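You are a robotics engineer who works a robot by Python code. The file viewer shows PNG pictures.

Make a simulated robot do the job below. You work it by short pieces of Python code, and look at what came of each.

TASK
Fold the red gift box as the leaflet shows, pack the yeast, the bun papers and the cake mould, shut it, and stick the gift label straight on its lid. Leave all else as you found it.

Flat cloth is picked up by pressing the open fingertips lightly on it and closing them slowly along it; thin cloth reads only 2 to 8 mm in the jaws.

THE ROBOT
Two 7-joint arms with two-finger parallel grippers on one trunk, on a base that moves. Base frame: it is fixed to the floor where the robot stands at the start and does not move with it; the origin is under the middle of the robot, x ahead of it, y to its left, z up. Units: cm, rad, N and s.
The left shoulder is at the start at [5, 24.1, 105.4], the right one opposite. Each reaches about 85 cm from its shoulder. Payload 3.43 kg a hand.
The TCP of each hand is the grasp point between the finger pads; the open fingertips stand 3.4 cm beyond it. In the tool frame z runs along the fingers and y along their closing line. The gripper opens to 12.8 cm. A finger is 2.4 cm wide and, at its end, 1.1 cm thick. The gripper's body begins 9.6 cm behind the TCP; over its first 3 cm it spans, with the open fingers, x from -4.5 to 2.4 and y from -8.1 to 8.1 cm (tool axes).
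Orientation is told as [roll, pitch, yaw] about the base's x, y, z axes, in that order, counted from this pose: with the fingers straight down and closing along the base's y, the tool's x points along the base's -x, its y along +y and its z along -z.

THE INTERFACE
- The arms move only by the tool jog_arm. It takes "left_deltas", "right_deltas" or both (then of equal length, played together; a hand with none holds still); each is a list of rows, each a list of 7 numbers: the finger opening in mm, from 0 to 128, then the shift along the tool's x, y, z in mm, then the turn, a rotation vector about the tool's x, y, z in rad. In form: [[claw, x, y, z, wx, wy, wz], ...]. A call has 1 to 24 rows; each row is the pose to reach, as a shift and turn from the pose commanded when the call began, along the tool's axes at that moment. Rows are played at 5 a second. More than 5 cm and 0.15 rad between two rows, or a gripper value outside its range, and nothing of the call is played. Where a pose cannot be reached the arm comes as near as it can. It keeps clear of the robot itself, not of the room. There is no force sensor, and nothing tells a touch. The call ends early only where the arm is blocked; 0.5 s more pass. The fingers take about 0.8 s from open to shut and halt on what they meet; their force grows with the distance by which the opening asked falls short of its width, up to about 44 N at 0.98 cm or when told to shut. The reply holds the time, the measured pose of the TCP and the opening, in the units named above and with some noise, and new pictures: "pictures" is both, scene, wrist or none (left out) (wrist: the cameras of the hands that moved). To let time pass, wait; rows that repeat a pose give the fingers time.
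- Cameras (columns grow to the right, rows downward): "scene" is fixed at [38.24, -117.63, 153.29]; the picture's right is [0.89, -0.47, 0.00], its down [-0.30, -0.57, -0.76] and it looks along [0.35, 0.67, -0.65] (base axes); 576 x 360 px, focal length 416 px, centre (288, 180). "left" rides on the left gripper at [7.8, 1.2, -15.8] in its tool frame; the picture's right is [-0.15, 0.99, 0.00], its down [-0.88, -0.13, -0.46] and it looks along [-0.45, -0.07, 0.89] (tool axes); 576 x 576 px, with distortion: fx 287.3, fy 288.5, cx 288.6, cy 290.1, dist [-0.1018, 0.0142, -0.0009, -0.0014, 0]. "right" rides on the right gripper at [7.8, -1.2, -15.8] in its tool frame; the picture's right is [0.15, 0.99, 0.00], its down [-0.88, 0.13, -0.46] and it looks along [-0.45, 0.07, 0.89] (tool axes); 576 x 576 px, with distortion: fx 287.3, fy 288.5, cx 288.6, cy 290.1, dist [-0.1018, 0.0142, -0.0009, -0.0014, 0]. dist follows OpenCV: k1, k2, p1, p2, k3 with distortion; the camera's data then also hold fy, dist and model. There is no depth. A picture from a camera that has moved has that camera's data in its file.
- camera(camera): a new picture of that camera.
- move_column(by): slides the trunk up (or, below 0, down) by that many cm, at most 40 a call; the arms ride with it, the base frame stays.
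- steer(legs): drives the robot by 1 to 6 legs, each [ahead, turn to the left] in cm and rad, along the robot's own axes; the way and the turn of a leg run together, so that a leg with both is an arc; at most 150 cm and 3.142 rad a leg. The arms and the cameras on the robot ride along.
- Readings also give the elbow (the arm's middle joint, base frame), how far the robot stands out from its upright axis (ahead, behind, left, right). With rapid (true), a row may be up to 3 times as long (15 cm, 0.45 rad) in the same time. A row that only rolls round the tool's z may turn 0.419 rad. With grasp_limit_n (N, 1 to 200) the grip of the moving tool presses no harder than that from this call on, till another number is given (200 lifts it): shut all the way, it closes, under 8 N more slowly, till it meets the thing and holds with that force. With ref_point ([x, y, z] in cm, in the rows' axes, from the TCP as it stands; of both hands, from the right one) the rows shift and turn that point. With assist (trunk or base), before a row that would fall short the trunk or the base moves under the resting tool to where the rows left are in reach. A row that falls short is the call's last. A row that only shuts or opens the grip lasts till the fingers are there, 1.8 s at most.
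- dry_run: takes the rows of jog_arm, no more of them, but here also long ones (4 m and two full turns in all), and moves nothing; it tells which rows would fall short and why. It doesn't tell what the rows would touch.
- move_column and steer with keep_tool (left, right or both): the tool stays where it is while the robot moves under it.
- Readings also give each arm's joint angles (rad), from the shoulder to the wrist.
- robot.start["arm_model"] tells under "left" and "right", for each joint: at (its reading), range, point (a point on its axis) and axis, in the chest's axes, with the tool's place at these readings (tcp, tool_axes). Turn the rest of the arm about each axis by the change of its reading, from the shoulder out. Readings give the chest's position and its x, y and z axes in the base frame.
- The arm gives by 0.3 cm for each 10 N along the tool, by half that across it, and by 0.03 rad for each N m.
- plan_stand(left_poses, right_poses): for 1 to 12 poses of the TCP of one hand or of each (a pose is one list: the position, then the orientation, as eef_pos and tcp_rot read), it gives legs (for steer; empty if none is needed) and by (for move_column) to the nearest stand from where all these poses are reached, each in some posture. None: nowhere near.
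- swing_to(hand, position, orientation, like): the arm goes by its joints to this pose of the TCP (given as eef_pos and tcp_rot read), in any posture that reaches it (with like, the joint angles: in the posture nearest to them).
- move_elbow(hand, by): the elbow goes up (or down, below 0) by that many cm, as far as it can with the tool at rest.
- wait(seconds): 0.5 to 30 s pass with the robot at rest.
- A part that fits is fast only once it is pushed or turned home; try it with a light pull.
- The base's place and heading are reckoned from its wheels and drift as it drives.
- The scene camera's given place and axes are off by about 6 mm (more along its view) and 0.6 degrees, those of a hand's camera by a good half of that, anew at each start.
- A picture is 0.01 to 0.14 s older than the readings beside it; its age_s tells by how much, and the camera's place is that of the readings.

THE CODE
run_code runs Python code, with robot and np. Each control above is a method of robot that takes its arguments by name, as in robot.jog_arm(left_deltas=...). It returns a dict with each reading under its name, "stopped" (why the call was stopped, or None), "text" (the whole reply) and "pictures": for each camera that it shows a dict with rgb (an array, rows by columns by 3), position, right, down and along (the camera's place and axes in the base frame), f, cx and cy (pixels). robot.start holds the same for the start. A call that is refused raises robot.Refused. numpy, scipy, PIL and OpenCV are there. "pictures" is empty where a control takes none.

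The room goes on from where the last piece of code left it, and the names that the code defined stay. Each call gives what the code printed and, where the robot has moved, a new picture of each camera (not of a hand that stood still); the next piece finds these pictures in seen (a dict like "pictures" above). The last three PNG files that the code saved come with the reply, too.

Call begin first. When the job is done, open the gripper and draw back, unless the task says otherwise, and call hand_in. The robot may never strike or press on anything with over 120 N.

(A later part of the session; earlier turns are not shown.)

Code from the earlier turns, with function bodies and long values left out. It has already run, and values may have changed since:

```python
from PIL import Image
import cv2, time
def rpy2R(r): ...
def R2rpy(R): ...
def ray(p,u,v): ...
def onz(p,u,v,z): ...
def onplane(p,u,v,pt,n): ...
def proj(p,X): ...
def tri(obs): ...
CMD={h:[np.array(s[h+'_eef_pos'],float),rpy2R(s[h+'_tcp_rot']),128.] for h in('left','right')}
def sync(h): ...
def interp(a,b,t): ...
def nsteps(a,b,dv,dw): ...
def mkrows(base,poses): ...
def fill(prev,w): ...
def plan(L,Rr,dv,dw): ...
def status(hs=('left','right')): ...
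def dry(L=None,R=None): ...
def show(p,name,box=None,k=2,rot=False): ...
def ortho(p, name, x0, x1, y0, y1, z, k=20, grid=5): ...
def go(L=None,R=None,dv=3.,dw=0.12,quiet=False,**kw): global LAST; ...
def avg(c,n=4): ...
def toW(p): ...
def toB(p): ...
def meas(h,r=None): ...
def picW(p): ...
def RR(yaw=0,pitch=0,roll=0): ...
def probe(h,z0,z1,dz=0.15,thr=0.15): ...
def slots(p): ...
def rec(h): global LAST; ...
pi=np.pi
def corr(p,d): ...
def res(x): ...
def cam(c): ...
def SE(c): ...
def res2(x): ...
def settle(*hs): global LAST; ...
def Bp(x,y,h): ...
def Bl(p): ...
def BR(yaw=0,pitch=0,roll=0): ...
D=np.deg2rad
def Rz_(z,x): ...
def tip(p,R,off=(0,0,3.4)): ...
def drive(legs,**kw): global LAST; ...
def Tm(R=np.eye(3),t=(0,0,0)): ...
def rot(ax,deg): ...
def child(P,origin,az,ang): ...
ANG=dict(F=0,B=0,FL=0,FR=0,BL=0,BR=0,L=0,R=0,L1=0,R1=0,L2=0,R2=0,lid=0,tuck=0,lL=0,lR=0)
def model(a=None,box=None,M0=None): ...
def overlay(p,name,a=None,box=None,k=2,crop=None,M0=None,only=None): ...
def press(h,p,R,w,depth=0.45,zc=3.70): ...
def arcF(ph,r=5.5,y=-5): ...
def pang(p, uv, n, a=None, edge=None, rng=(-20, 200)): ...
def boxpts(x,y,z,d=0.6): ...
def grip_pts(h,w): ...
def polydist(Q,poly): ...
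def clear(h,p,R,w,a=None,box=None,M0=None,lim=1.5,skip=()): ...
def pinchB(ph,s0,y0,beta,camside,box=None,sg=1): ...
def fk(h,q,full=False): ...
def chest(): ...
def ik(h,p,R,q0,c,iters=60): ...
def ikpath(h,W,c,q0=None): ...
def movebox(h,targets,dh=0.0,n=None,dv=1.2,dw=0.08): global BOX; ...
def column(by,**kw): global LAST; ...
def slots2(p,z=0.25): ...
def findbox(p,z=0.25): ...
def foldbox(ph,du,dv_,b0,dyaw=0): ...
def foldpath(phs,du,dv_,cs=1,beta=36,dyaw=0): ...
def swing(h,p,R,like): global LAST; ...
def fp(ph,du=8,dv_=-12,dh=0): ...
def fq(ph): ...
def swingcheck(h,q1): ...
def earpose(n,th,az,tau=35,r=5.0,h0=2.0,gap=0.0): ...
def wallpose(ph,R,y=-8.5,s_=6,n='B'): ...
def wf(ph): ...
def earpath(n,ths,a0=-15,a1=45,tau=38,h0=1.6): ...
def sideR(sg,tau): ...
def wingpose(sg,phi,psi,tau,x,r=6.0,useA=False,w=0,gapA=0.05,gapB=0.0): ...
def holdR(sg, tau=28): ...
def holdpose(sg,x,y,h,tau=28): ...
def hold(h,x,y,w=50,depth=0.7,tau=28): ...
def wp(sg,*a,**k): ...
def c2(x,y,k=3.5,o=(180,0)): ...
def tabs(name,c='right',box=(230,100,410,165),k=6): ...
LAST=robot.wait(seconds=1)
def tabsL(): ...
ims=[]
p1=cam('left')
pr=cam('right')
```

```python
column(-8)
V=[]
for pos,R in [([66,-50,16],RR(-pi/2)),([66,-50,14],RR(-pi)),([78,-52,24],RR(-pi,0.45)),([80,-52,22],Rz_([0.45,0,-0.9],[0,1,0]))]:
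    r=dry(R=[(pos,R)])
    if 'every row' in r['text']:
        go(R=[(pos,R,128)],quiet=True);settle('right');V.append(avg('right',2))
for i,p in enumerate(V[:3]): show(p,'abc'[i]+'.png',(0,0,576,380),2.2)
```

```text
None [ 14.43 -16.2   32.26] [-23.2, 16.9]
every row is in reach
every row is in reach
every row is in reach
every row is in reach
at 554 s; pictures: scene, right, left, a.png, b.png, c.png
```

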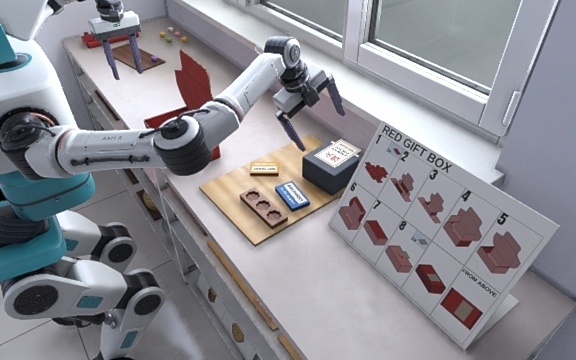

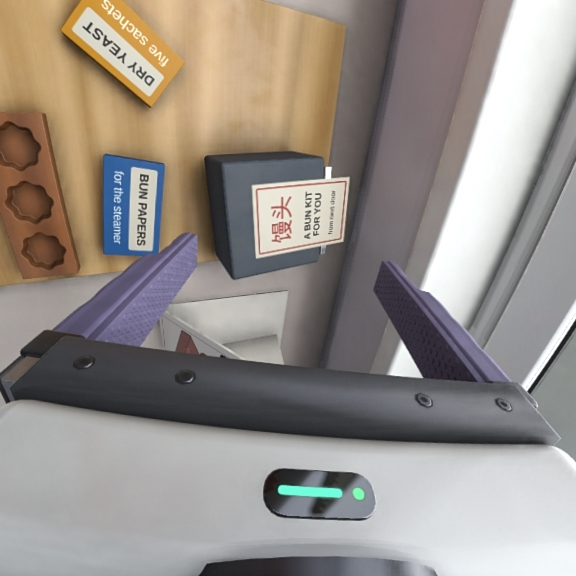

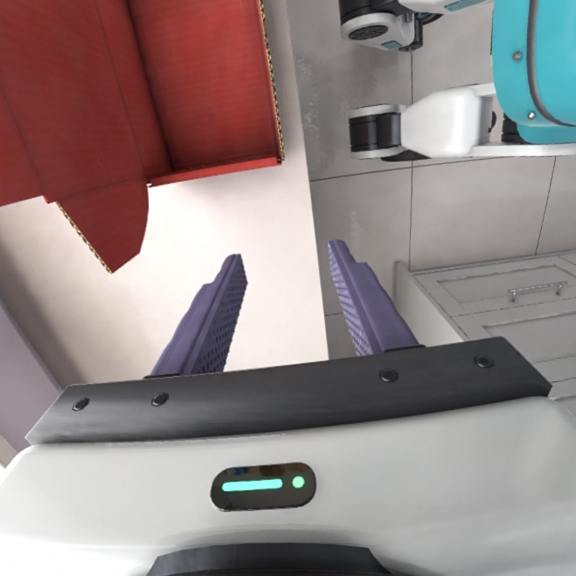

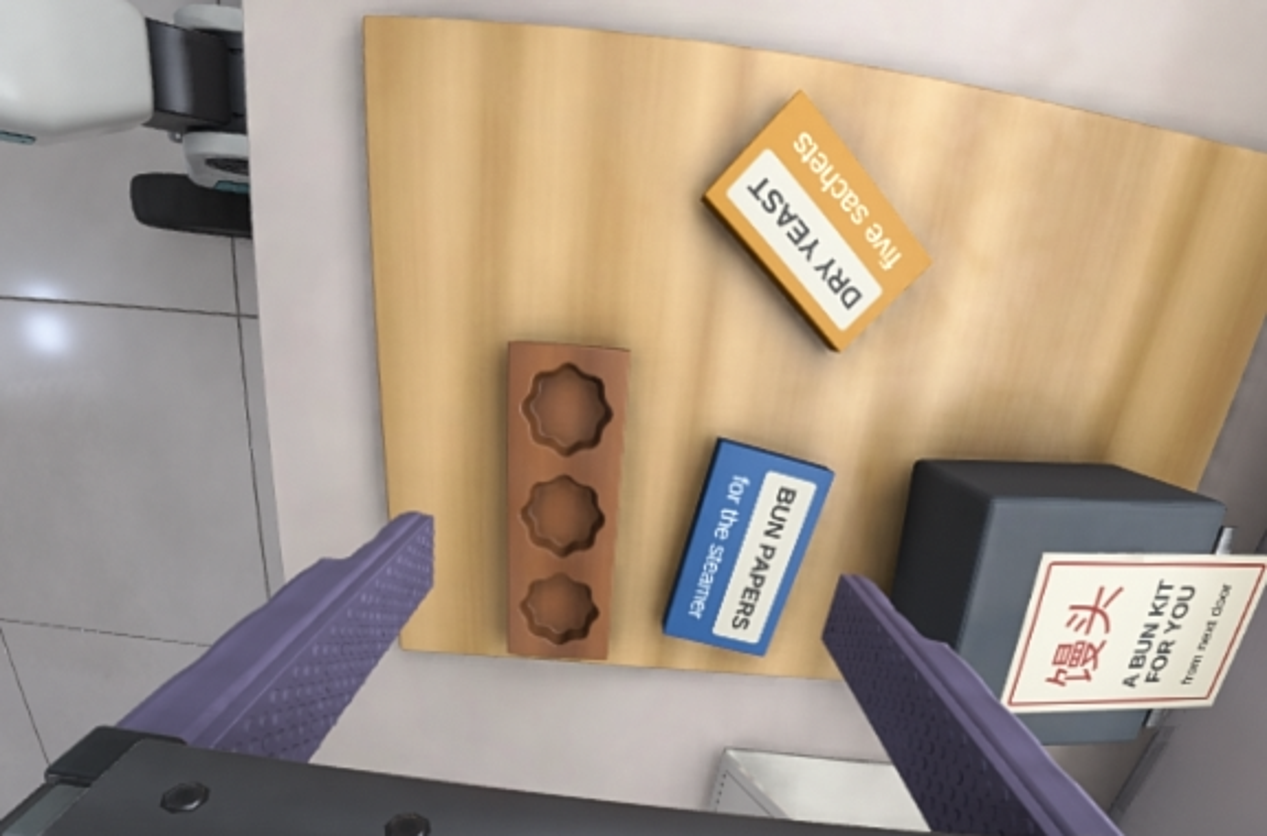

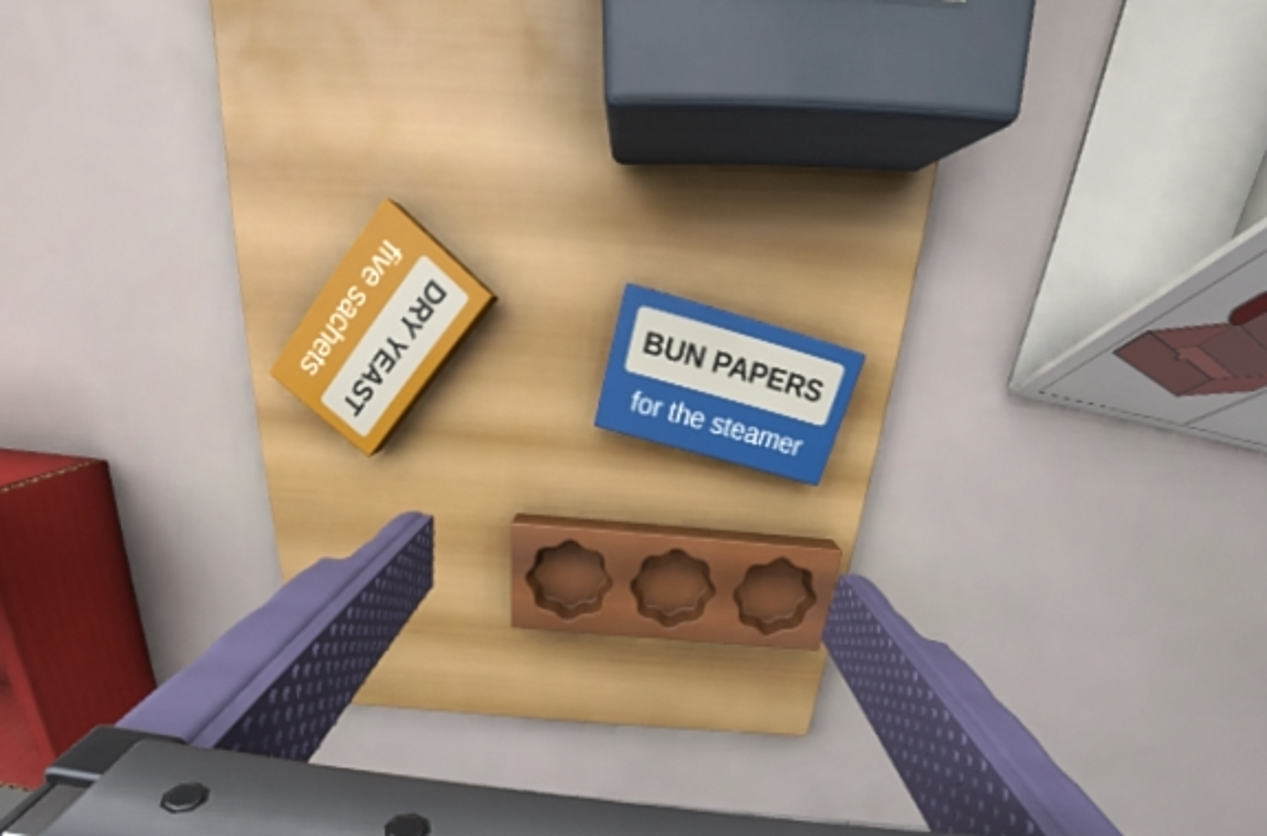

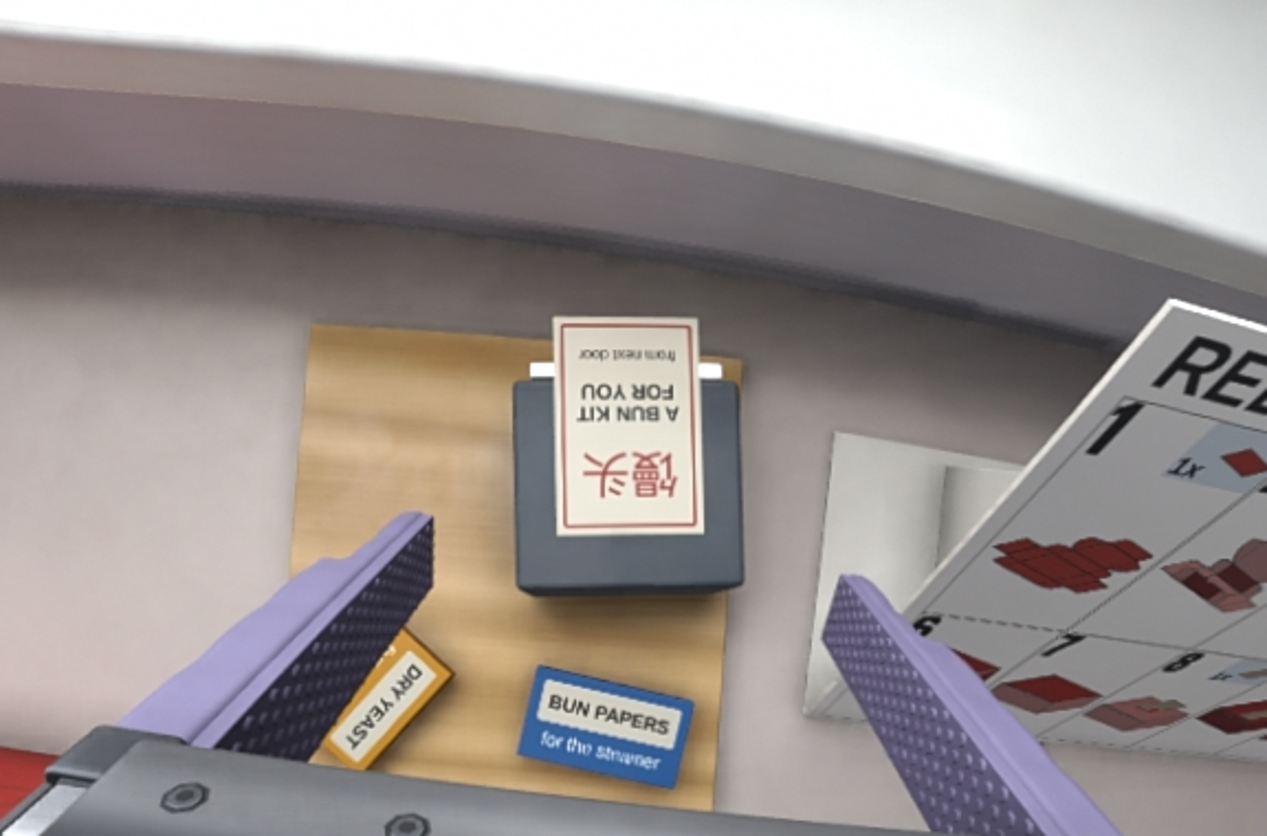

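```python
def T3(*o,k=2.2):
    return tri([(V[i],(x+.5)/(k if i<3 else 1)-.5,(y+.5)/(k if i<3 else 1)-.5) for i,x,y in o])
pts={'y1':[(0,801,90),(1,272,374)],'y2':[(0,932,262),(1,390,199)],'y3':[(0,840,348),(1,492,297)],'y4':[(0,704,195),(1,370,455)],
'p1':[(0,721,444),(1,595,425),(2,517,754)],'p2':[(0,834,475),(1,627,284),(2,540,669)],'p3':[(0,765,656),(1,865,355),(2,694,703)],'p4':[(0,664,634),(1,818,486),(2,674,788)],
'm1':[(0,510,345),(1,512,627)],'m2':[(0,629,354),(1,514,524)],'m3':[(0,607,659),(1,840,551)],'m4':[(0,508,653),(1,820,650)],
'l_nearL':[(0,1043,553),(2,556,534),(3,252,184)],'l_nearR':[(0,1002,712),(2,705,533),(3,256,258)],'l_farL':[(2,553,317),(3,349,177)],'l_farR':[(0,1212,706),(2,698,318),(3,343,242)],
'd_nearL':[(0,990,499),(2,518,586),(3,218,160)],'d_farL':[(0,1225,502),(2,514,382),(3,324,157)],'d_nearR':[(2,744,584),(3,232,278)],'bar':[(0,1232,527),(2,530,364),(3,332,167)],
'board_farL':[(2,312,325),(3,346,21)],'board_nearR':[(0,402,648),(1,808,736)]}
PT={}
for k,o in pts.items():
    X,e=T3(*o);PT[k]=X;print(k,X,e)
for ks in(('y1','y2','y3','y4'),('p1','p2','p3','p4'),('m1','m2','m3','m4'),('l_nearL','l_farL','l_farR','l_nearR')):
    Q=np.array([PT[k] for k in ks]);print(ks[0],Q.mean(0),[(round(float(np.linalg.norm(Q[(i+1)%4]-Q[i])),2),round(float(np.rad2deg(np.arctan2(*(Q[(i+1)%4]-Q[i])[1::-1]))),1)) for i in range(4)])
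# sill edges: intersect rays as lines along v
def line_uh(obs):
    A=[];b=[]
    for p,x,y in obs:
        o,d=ray(p,x,y);n=np.array([-d[2],d[0]]);n/=np.linalg.norm(n);A.append(n);b.append(n@o[[0,2]])
    return np.linalg.lstsq(np.array(A),np.array(b),rcond=None)[0]
print('sill top',line_uh([(V[2],640/2.2,88/2.2),(V[3],484,150)]),'sill bottom',line_uh([(V[2],640/2.2,138/2.2),(V[3],447,150)]),'wall',onz(V[2],600/2.2,248/2.2,0),onz(V[3],372,150,0))
print('leaflet corner',onz(V[1],1008/2.2,388/2.2,0),tri([(V[2],1170/2.2,298/2.2),(picW(seen['scene']),381.5,120.5)]))
```

```text
y1 [ 69.69 -34.01   2.82] [0.1, 0.1]
y2 [ 76.57 -38.78   2.57] [0.11, 0.11]
y3 [ 73.64 -42.82   2.45] [0.12, 0.12]
y4 [ 66.77 -38.1    2.64] [0.02, 0.02]
p1 [ 69.36 -47.51   2.83] [0.03, 0.04, 0.07]
p2 [ 74.76 -48.1    2.87] [0.07, 0.02, 0.09]
p3 [ 73.85 -57.8    2.84] [0.08, 0.08, 0.02]
p4 [ 68.41 -57.31   2.81] [0.06, 0.11, 0.06]
m1 [ 59.78 -44.8    3.21] [0.01, 0.01]
m2 [ 64.71 -44.49   2.96] [0.06, 0.06]
m3 [ 65.72 -59.01   3.1 ] [0.05, 0.05]
m4 [ 60.59 -59.62   2.79] [0.08, 0.08]
l_nearL [ 82.08 -48.49   8.75] [0.05, 0.04, 0.06]
l_nearR [ 83.26 -55.96   8.95] [0.16, 0.12, 0.11]
l_farL [ 93.38 -46.75   8.58] [0.04, 0.04]
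l_farR [ 94.49 -54.27   8.84] [0.06, 0.03, 0.08]
d_nearL [ 79.07 -46.82   8.38] [0.16, 0.18, 0.32]
d_farL [ 89.76 -45.16   8.33] [0.03, 0.03, 0.01]
d_nearR [ 81.08 -58.78   7.62] [0.01, 0.01]
bar [ 90.81 -45.98   8.41] [0.12, 0.1, 0.12]
board_farL [ 94.93 -29.75  -0.1 ] [0.16, 0.16]
board_nearR [ 54.53 -61.1    1.25] [0.13, 0.13]
y1 [ 71.67 -38.43   2.62] [(8.39, -34.7), (4.99, -126.1), (8.33, 145.5), (5.03, 54.5)]
p1 [ 71.6  -52.68   2.84] [(5.42, -6.3), (9.74, -95.3), (5.47, 174.9), (9.85, 84.4)]
m1 [ 62.7  -51.98   3.02] [(4.94, 3.6), (14.55, -86.0), (5.18, -173.3), (14.84, 93.1)]
l_nearL [ 88.3  -51.37   8.78] [(11.44, 8.7), (7.6, -81.6), (11.35, -171.4), (7.57, 99.0)]
sill top [95.93 21.24] sill bottom [97.96 16.43] wall [102.78 -48.08   0.  ] [103.36 -43.25   0.  ]
leaflet corner [ 73.73 -66.01   0.  ] (array([ 88.96, -65.62,  26.49]), [0.04, 0.04])
at 554 s; pictures: none, as the robot has not moved
```

```python
go(R=[([66,-45,24],RR(-pi/2)),([52,-34,20],RR(-0.8)),([53,-16,18],RR(0),128)],quiet=True);settle('right')
pr=avg('right',2);ortho(pr,'a.png',45,70,-30,3,7.9,k=36,grid=1e3);overlay(pr,'b.png',k=3,crop=(130,140,480,380))
```

```text
at 559 s; pictures: scene, right, a.png, b.png
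```

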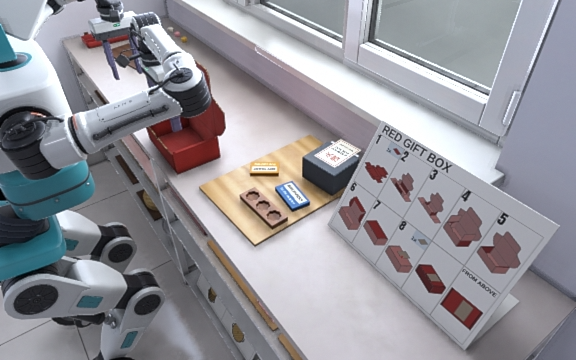

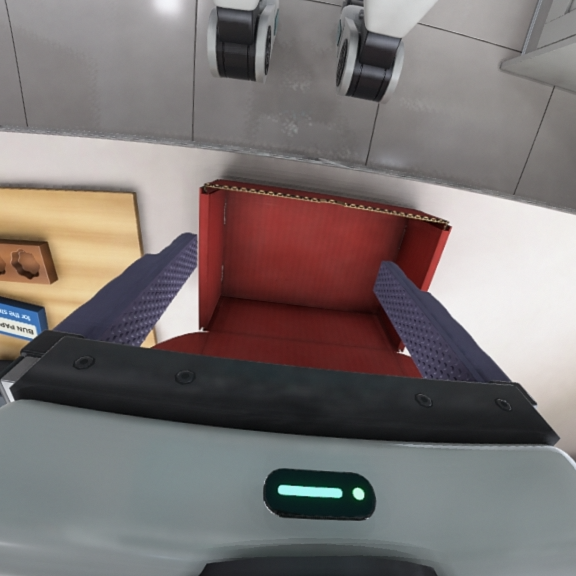

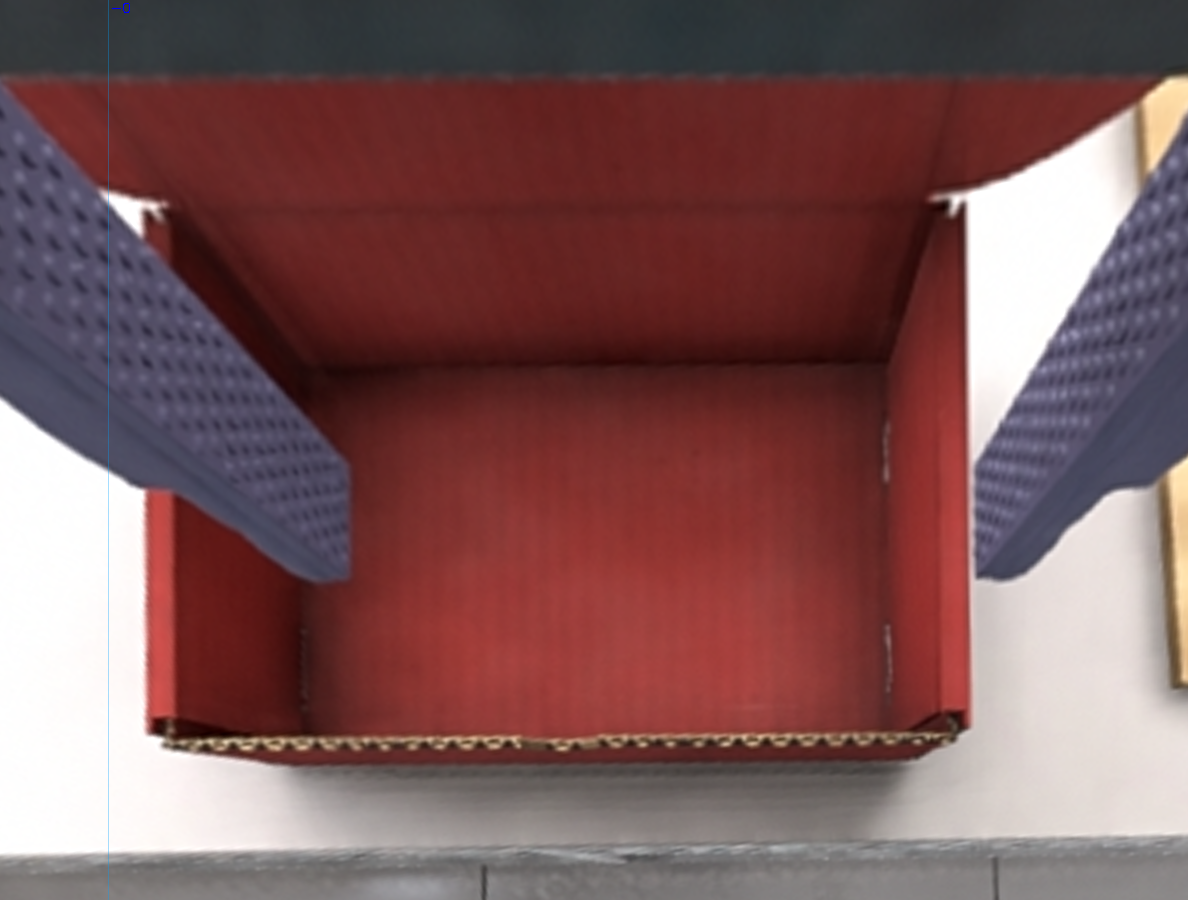

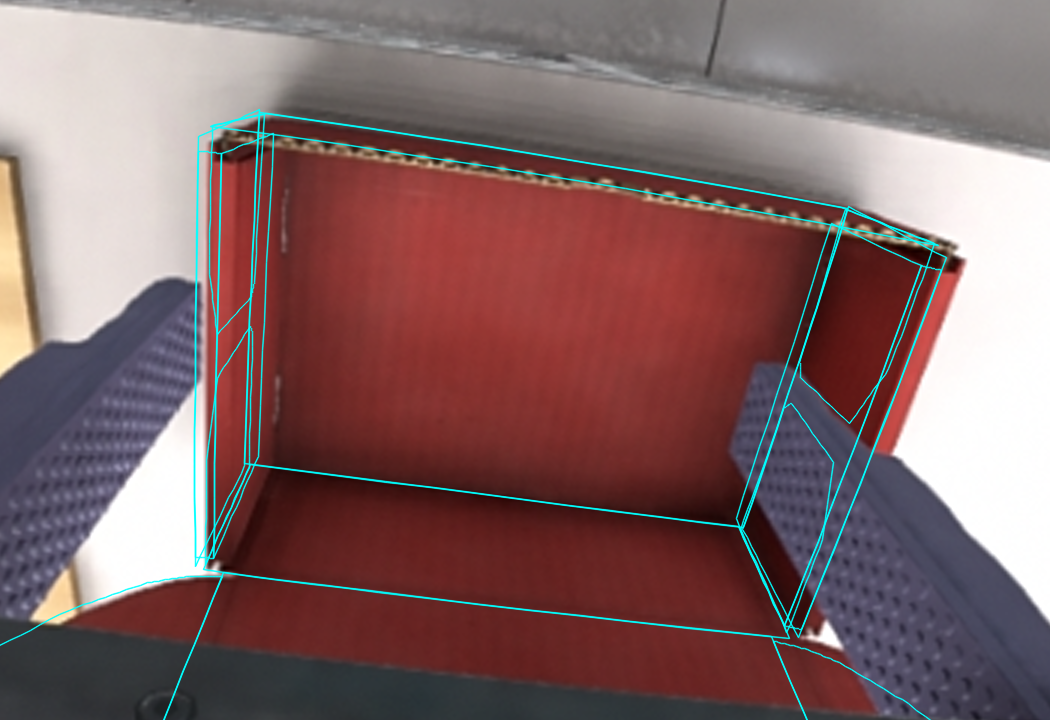

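```python
BOX=[57.05,-12.5,0.008]
status()
print(ANG)
import inspect
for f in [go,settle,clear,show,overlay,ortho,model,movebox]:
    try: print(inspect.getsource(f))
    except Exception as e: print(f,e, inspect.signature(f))
ps=cam('scene'); pr=cam('right'); pl=cam('left')
print(type(ps), ps.keys())
```

```text
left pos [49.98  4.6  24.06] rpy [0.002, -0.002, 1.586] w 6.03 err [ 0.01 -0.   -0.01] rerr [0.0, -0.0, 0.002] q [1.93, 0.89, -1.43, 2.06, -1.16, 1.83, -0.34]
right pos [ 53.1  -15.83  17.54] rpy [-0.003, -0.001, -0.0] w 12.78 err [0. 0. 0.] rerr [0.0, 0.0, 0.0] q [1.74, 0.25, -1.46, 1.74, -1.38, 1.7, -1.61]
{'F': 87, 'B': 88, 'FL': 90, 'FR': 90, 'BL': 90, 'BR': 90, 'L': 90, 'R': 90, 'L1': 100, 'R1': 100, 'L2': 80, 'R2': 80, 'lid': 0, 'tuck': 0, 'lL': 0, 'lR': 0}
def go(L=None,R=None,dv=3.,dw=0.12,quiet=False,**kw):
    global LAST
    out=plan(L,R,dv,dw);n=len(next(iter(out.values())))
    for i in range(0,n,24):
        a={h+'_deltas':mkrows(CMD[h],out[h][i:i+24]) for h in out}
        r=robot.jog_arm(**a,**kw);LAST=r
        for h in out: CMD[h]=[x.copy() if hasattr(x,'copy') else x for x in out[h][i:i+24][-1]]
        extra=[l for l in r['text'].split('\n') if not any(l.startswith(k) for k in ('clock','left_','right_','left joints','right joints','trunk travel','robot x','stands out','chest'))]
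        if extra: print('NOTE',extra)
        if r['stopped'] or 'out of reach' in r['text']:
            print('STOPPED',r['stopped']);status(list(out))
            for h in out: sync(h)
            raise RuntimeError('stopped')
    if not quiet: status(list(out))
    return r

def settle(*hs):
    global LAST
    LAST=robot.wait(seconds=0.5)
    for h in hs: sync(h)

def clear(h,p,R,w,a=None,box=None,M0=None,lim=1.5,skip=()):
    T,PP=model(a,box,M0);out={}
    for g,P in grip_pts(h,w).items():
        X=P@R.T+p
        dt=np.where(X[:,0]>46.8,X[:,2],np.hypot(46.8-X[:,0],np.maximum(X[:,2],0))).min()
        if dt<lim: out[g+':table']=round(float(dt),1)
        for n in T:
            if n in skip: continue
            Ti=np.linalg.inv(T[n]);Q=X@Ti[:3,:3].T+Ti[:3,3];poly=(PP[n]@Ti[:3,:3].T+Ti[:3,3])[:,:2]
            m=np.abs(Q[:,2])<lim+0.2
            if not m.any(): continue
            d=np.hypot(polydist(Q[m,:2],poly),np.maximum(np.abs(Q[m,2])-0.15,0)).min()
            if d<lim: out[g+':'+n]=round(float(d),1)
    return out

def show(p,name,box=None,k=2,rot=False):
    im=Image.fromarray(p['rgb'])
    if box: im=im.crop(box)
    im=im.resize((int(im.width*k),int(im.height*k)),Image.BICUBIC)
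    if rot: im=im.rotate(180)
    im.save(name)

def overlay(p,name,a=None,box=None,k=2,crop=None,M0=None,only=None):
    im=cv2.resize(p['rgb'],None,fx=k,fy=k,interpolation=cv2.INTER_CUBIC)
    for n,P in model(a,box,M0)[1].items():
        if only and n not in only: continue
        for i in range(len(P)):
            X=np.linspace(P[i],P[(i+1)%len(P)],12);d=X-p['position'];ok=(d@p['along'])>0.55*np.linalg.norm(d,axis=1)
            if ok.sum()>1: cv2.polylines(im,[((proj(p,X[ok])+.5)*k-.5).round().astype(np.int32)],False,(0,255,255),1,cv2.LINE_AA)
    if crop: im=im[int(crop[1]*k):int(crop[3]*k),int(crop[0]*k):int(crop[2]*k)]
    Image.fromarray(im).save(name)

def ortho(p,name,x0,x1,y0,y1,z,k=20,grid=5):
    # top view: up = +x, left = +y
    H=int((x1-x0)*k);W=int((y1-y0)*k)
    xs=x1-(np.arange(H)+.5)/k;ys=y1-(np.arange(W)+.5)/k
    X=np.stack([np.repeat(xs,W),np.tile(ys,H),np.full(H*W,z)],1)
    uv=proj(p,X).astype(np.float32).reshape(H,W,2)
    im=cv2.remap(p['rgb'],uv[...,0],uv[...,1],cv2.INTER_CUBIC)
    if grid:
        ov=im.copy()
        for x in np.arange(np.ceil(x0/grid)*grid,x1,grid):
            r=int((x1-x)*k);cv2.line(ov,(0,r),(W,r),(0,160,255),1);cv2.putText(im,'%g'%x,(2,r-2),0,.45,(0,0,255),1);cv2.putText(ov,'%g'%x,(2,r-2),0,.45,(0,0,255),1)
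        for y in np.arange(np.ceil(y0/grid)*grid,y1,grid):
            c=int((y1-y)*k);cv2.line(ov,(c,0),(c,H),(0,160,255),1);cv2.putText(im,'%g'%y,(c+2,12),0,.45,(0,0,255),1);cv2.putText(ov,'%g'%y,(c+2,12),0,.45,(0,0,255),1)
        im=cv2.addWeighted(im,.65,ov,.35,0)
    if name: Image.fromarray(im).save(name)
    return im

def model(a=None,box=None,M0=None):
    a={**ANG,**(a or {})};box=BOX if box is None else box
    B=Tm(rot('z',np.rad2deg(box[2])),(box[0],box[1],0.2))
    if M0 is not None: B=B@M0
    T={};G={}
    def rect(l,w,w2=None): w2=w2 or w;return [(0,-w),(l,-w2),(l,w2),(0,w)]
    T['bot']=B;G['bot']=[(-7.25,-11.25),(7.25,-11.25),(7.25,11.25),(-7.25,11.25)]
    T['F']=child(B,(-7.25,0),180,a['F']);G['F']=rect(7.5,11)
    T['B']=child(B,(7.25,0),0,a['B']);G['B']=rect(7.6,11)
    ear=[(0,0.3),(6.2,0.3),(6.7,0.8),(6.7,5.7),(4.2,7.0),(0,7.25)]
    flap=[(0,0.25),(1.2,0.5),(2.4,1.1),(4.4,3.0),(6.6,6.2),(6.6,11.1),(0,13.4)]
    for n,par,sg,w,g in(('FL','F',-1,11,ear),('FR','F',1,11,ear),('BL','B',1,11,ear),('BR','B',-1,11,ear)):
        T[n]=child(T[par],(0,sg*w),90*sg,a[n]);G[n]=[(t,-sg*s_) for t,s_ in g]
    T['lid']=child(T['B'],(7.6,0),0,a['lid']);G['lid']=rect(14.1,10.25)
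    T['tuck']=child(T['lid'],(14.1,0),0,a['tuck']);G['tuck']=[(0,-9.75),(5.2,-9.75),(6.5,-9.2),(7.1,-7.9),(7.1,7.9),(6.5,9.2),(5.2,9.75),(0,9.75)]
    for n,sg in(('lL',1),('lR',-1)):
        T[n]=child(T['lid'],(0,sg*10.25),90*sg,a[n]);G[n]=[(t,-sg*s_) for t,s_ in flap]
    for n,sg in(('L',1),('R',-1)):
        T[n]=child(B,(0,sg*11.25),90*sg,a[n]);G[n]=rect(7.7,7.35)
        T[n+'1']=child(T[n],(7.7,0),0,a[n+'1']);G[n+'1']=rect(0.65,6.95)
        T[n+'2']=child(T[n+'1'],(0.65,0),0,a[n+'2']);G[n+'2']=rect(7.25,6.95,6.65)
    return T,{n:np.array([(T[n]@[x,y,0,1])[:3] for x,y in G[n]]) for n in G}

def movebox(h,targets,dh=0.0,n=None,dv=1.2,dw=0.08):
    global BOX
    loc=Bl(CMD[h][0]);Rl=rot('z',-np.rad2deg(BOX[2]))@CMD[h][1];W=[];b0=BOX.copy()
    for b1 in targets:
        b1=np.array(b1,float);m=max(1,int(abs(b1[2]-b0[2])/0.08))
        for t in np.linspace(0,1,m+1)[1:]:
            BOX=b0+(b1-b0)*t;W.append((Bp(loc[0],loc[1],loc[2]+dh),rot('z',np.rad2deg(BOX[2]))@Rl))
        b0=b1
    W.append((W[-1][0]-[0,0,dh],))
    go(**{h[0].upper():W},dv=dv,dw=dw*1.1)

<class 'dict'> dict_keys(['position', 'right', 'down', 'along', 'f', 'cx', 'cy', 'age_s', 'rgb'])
at 559 s; pictures: none, as the robot has not moved
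```

```python
ps=avg('scene',3); pr=avg('right',3)
show(ps,'a.png',k=2.2)
overlay(pr,'b.png',k=1.6)
```

```text
at 559 s; pictures: a.png, b.png
```

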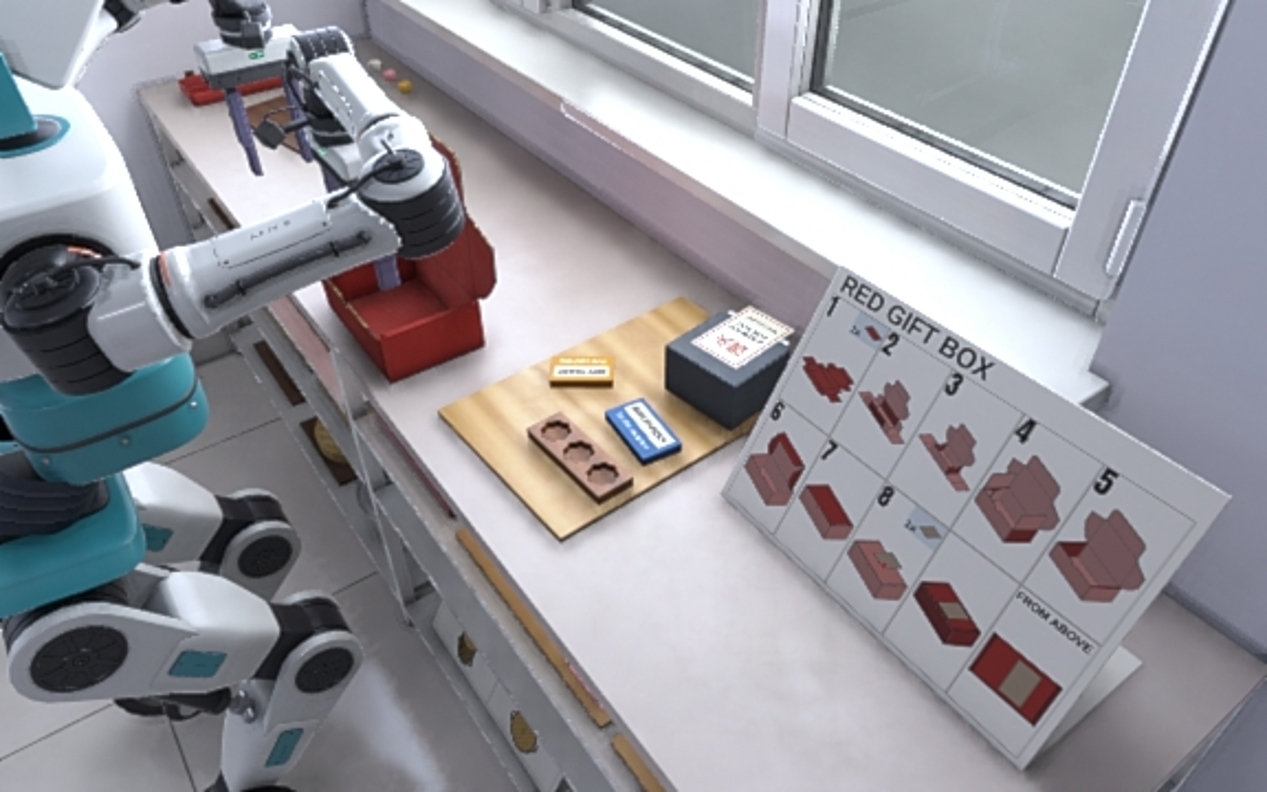

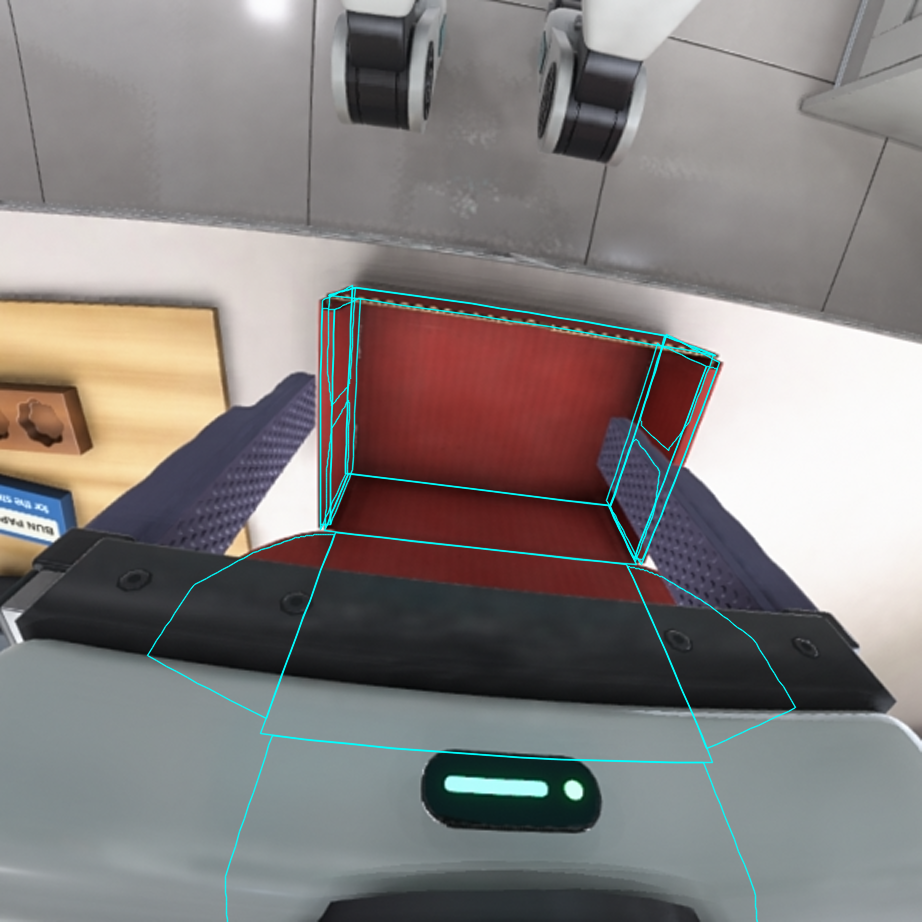

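```python
Ry=RR(D(-34.6))
for z in (4.6,8,12,16,20):
    print(z,clear('right',np.array([71.67,-38.43,z]),Ry,80,lim=4))
for z in (4.15,8,12):
    print('place',z,clear('right',Bp(1.0,4.2,z),BR(0),60,lim=2.5))
r=dry(L=[([48,18,24],)],R=[([55,-42,18],RR(0),90),])
r=dry(R=[([55,-42,18],RR(0),90),([71.67,-42,16],Ry),([71.67,-38.43,12],Ry),([71.67,-38.43,4.6],Ry)])
```

```text
4.6 {'f+:table': 1.2, 'f-:table': 1.2, 'cam:lR': 2.7}
8 {}
12 {}
16 {}
20 {}
place 4.15 {'f+:table': 0.8, 'f+:bot': 0.4, 'f+:FL': 2.0, 'f+:BL': 1.9, 'f+:L': 2.2, 'f+:L1': 1.7, 'f+:L2': 1.6, 'f-:table': 0.8, 'f-:bot': 0.4, 'body:lid': 2.0, 'wrist:lid': 2.3, 'wrist:tuck': 2.4}
place 8 {'f+:FL': 2.5, 'f+:BL': 2.1, 'f+:L': 2.2, 'f+:L1': 1.7, 'f+:L2': 1.6, 'body:lid': 2.1, 'body:tuck': 2.3, 'wrist:tuck': 2.5}
place 12 {'f+:L1': 2.4, 'f+:L2': 2.3, 'body:lid': 2.2, 'body:tuck': 2.3}
every row is in reach
every row is in reach
at 559 s; pictures: scene
```

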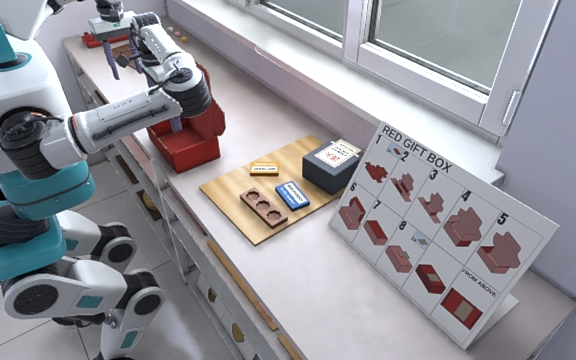

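```python
go(L=[([48,18,24],)],R=[([55,-42,18],RR(0),80),([71.67,-42,16],Ry),([71.67,-38.43,10],Ry)])
settle('right','left')
pr=avg('right',3)
def rectpts(c,l,w,ang,h):
    a=D(ang);e1=np.array([np.cos(a),np.sin(a),0]);e2=np.array([-np.sin(a),np.cos(a),0]);c=np.array([c[0],c[1],h])
    return np.array([c+sx*l/2*e1+sy*w/2*e2 for sx,sy in((1,1),(1,-1),(-1,-1),(-1,1))])
def drawpolys(p,name,polys,k=2,crop=None):
    im=cv2.resize(p['rgb'],None,fx=k,fy=k,interpolation=cv2.INTER_CUBIC)
    for P in polys:
        for i in range(len(P)):
            X=np.linspace(P[i],P[(i+1)%len(P)],12)
            cv2.polylines(im,[((proj(p,X)+.5)*k-.5).round().astype(np.int32)],False,(0,255,0),1,cv2.LINE_AA)
    if crop: im=im[int(crop[1]*k):int(crop[3]*k),int(crop[0]*k):int(crop[2]*k)]
    Image.fromarray(im).save(name)
IT=dict(yeast=((71.67,-38.43),8.4,5.0,-34.6,2.6),papers=((71.6,-52.68),9.8,5.45,-95.5,2.84),mould=((62.7,-51.98),14.7,5.05,-86.4,3.0))
drawpolys(pr,'a.png',[rectpts(*v) for v in IT.values()],k=2)
```

```text
left pos [47.86 17.95 23.74] rpy [0.002, -0.002, 1.586] w 6.03 err [-0.14 -0.05 -0.26] rerr [0.0, -0.0, 0.002] q [1.88, 1.3, -1.38, 2.09, -1.23, 1.95, -0.71]
right pos [ 71.58 -38.38  10.16] rpy [0.004, -0.001, -0.604] w 8.03 err [-0.09  0.05  0.16] rerr [0.003, -0.003, -0.0] q [1.57, 0.6, -1.51, 1.25, -1.59, 1.62, -1.87]
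at 563 s; pictures: scene, right, left, a.png
```

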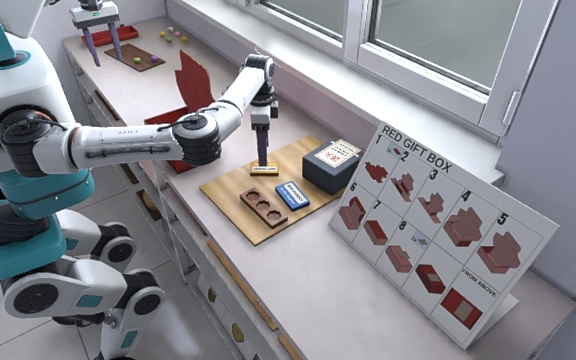

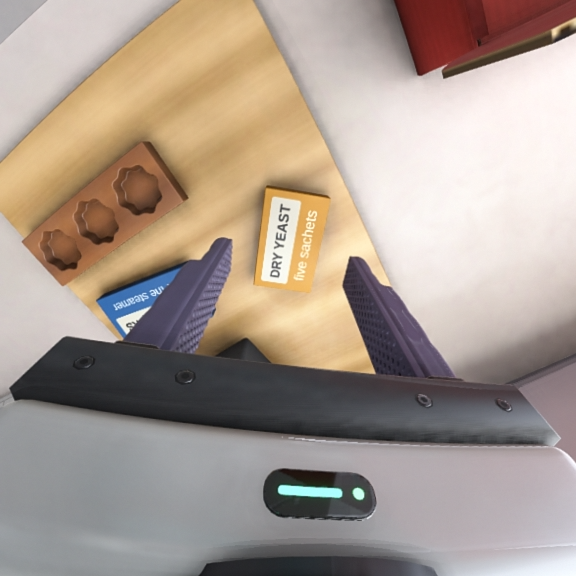

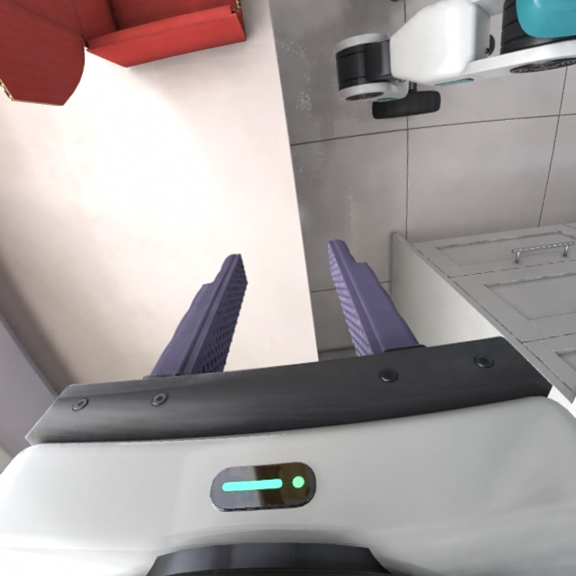

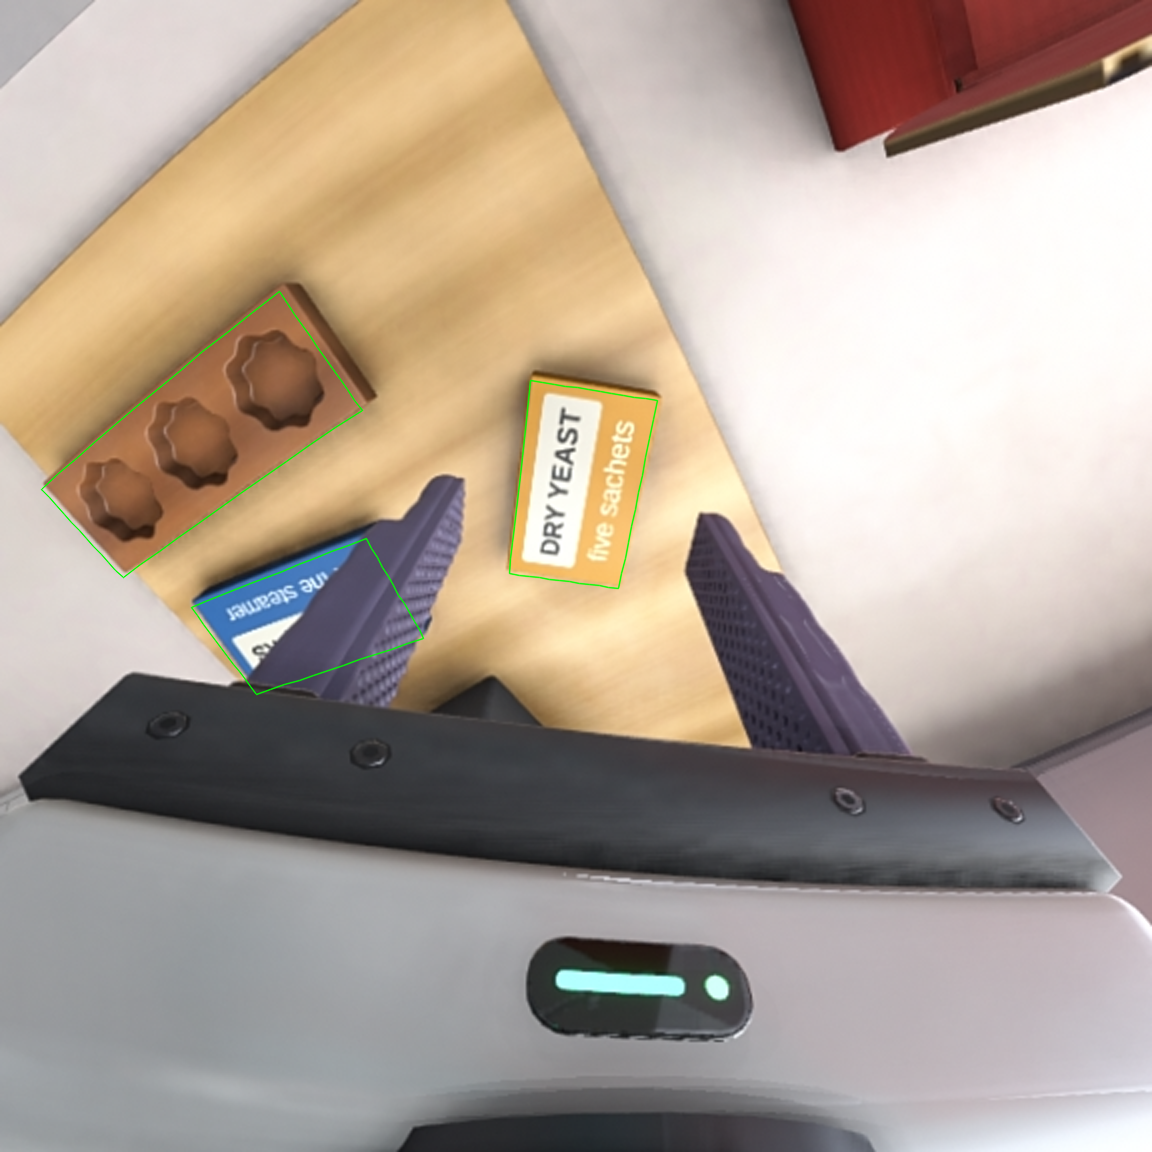

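```python
go(R=[([71.67,-38.43,4.5],Ry,72)],dv=1.5)
go(R=[(None,None,0)],grasp_limit_n=14)
LAST=robot.wait(seconds=0.5);status(['right'])
go(R=[([71.67,-38.43,9],)],dv=1.5)
```

```text
right pos [ 71.75 -38.53   4.47] rpy [-0.003, 0.003, -0.603] w 7.71 err [ 0.08 -0.1  -0.03] rerr [-0.001, 0.004, 0.001] q [1.47, 0.59, -1.54, 1.23, -1.64, 1.53, -1.88]
right pos [ 71.72 -38.51   4.46] rpy [0.001, -0.001, -0.603] w 5.14 err [ 0.05 -0.08 -0.04] rerr [0.0, -0.001, 0.001] q [1.47, 0.59, -1.54, 1.24, -1.64, 1.52, -1.87]
right pos [ 71.72 -38.51   4.46] rpy [0.001, -0.001, -0.603] w 5.14 err [ 0.05 -0.08 -0.04] rerr [0.0, -0.001, 0.001] q [1.47, 0.59, -1.54, 1.24, -1.64, 1.52, -1.87]
right pos [ 71.45 -38.5    8.98] rpy [0.001, -0.001, -0.603] w 5.14 err [-0.22 -0.07 -0.02] rerr [0.0, -0.001, 0.001] q [1.54, 0.6, -1.51, 1.26, -1.61, 1.61, -1.87]
at 568 s; pictures: scene, right
```

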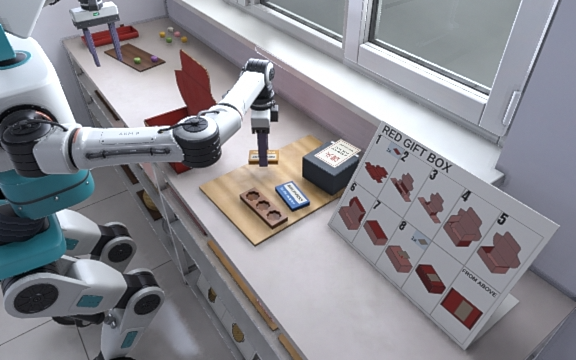

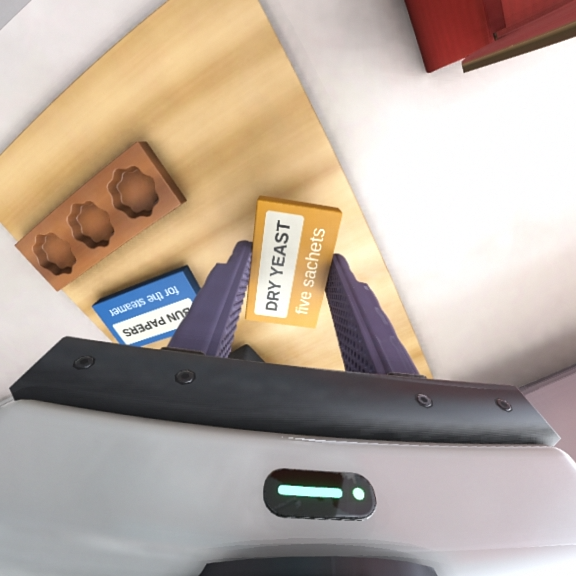

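```python
Wp=[([71.67,-41,15],Ry),([56,-42,15],BR(0)),(Bp(-0.5,4.2,15),BR(0)),(Bp(0.8,4.2,13),BR(0))]
prev=CMD['right']
for w in plan(None,Wp,3,0.12)['right'][::2]:
    c=clear('right',w[0],w[1],52,lim=2.5)
    if c: print(w[0].round(1),c)
r=dry(R=Wp+[(Bp(0.8,4.2,4.15),)])
if 'every row' in r['text']:
    go(R=Wp,dv=2.5); settle('right')
    overlay(avg('right',2),'a.png',k=1.6)
```

```text
every row is in reach
right pos [57.82 -8.71 13.04] rpy [0.0, 0.008, 0.009] w 5.14 err [-0.   -0.41  0.04] rerr [-0.0, 0.008, 0.001] q [1.61, 0.0, -1.49, 1.37, -1.54, 1.66, -1.76]
at 575 s; pictures: scene, right, a.png
```

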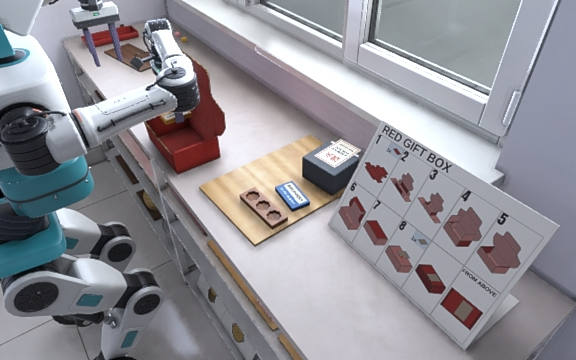

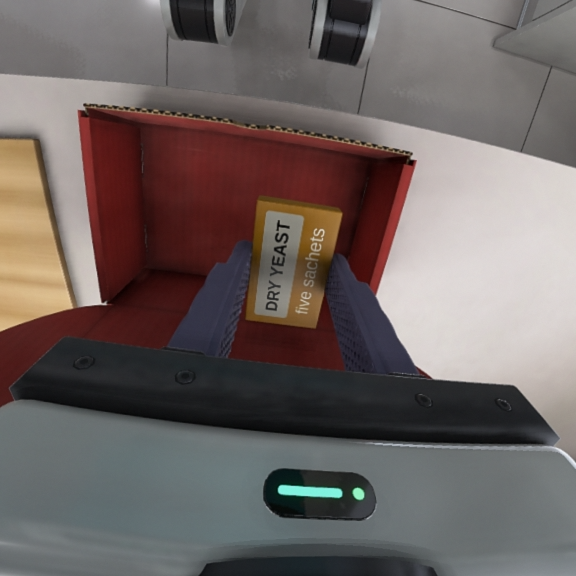

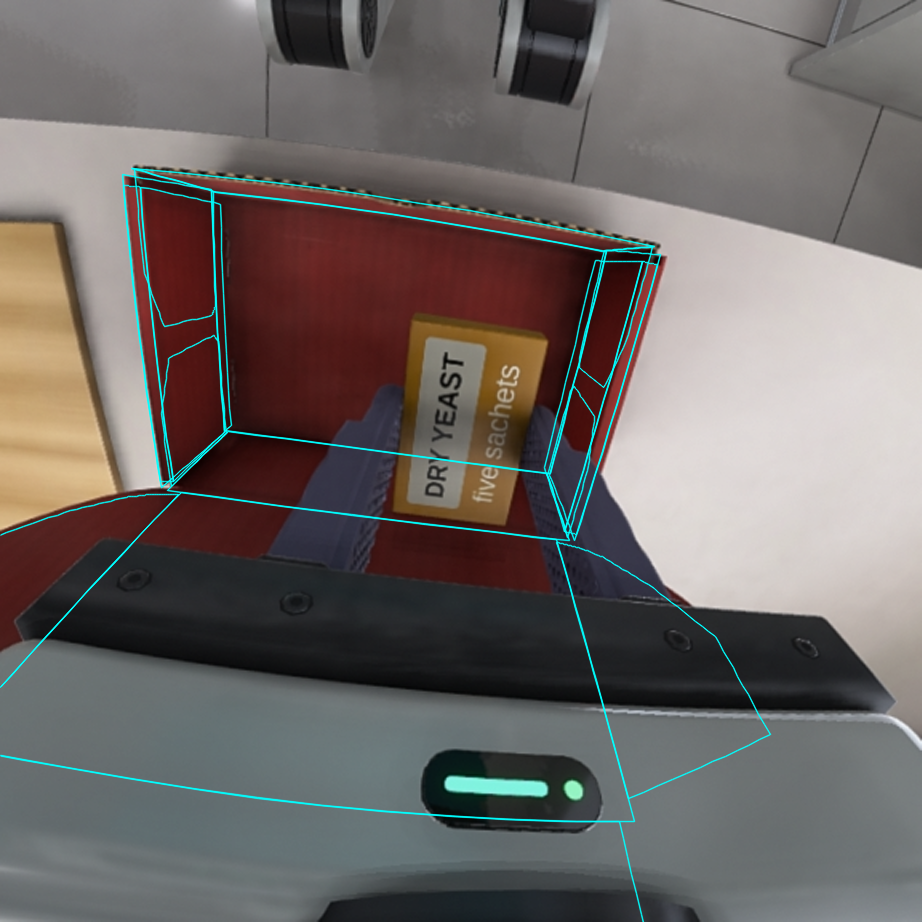

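```python
go(R=[(Bp(0.8,4.0,6),BR(0))],dv=1.5)
e=meas('right')[0]-CMD['right'][0]
go(R=[(Bp(0.8,4.0,4.12)-[0,0,e[2]],BR(0))],dv=0.6)
go(R=[(None,None,62),(None,None,62),(None,None,62)],dv=0.6)
LAST=robot.wait(seconds=0.5);status(['right'])
go(R=[(Bp(0.3,4.0,15),BR(0))],dv=2)
```

```text
right pos [57.76 -8.25  6.05] rpy [-0.005, 0.0, 0.006] w 5.14 err [-0.06  0.25  0.05] rerr [-0.005, -0.0, -0.002] q [1.5, -0.01, -1.59, 1.37, -1.63, 1.55, -1.74]
right pos [57.85 -8.26  4.04] rpy [-0.005, 0.0, 0.006] w 5.14 err [ 0.03  0.24 -0.03] rerr [-0.005, -0.0, -0.002] q [1.48, -0.02, -1.61, 1.36, -1.66, 1.52, -1.75]
right pos [57.86 -8.25  4.04] rpy [-0.005, 0.0, 0.006] w 6.25 err [ 0.05  0.25 -0.03] rerr [-0.005, -0.0, -0.002] q [1.48, -0.02, -1.61, 1.36, -1.66, 1.52, -1.75]
right pos [57.86 -8.25  4.04] rpy [-0.005, 0.0, 0.006] w 6.25 err [ 0.05  0.25 -0.03] rerr [-0.005, -0.0, -0.002] q [1.48, -0.02, -1.61, 1.36, -1.66, 1.52, -1.75]
right pos [57.44 -8.37 14.88] rpy [-0.005, 0.0, 0.006] w 6.25 err [ 0.12  0.13 -0.12] rerr [-0.005, -0.0, -0.002] q [1.65, -0.01, -1.48, 1.38, -1.52, 1.68, -1.74]
at 581 s; pictures: scene, right
```

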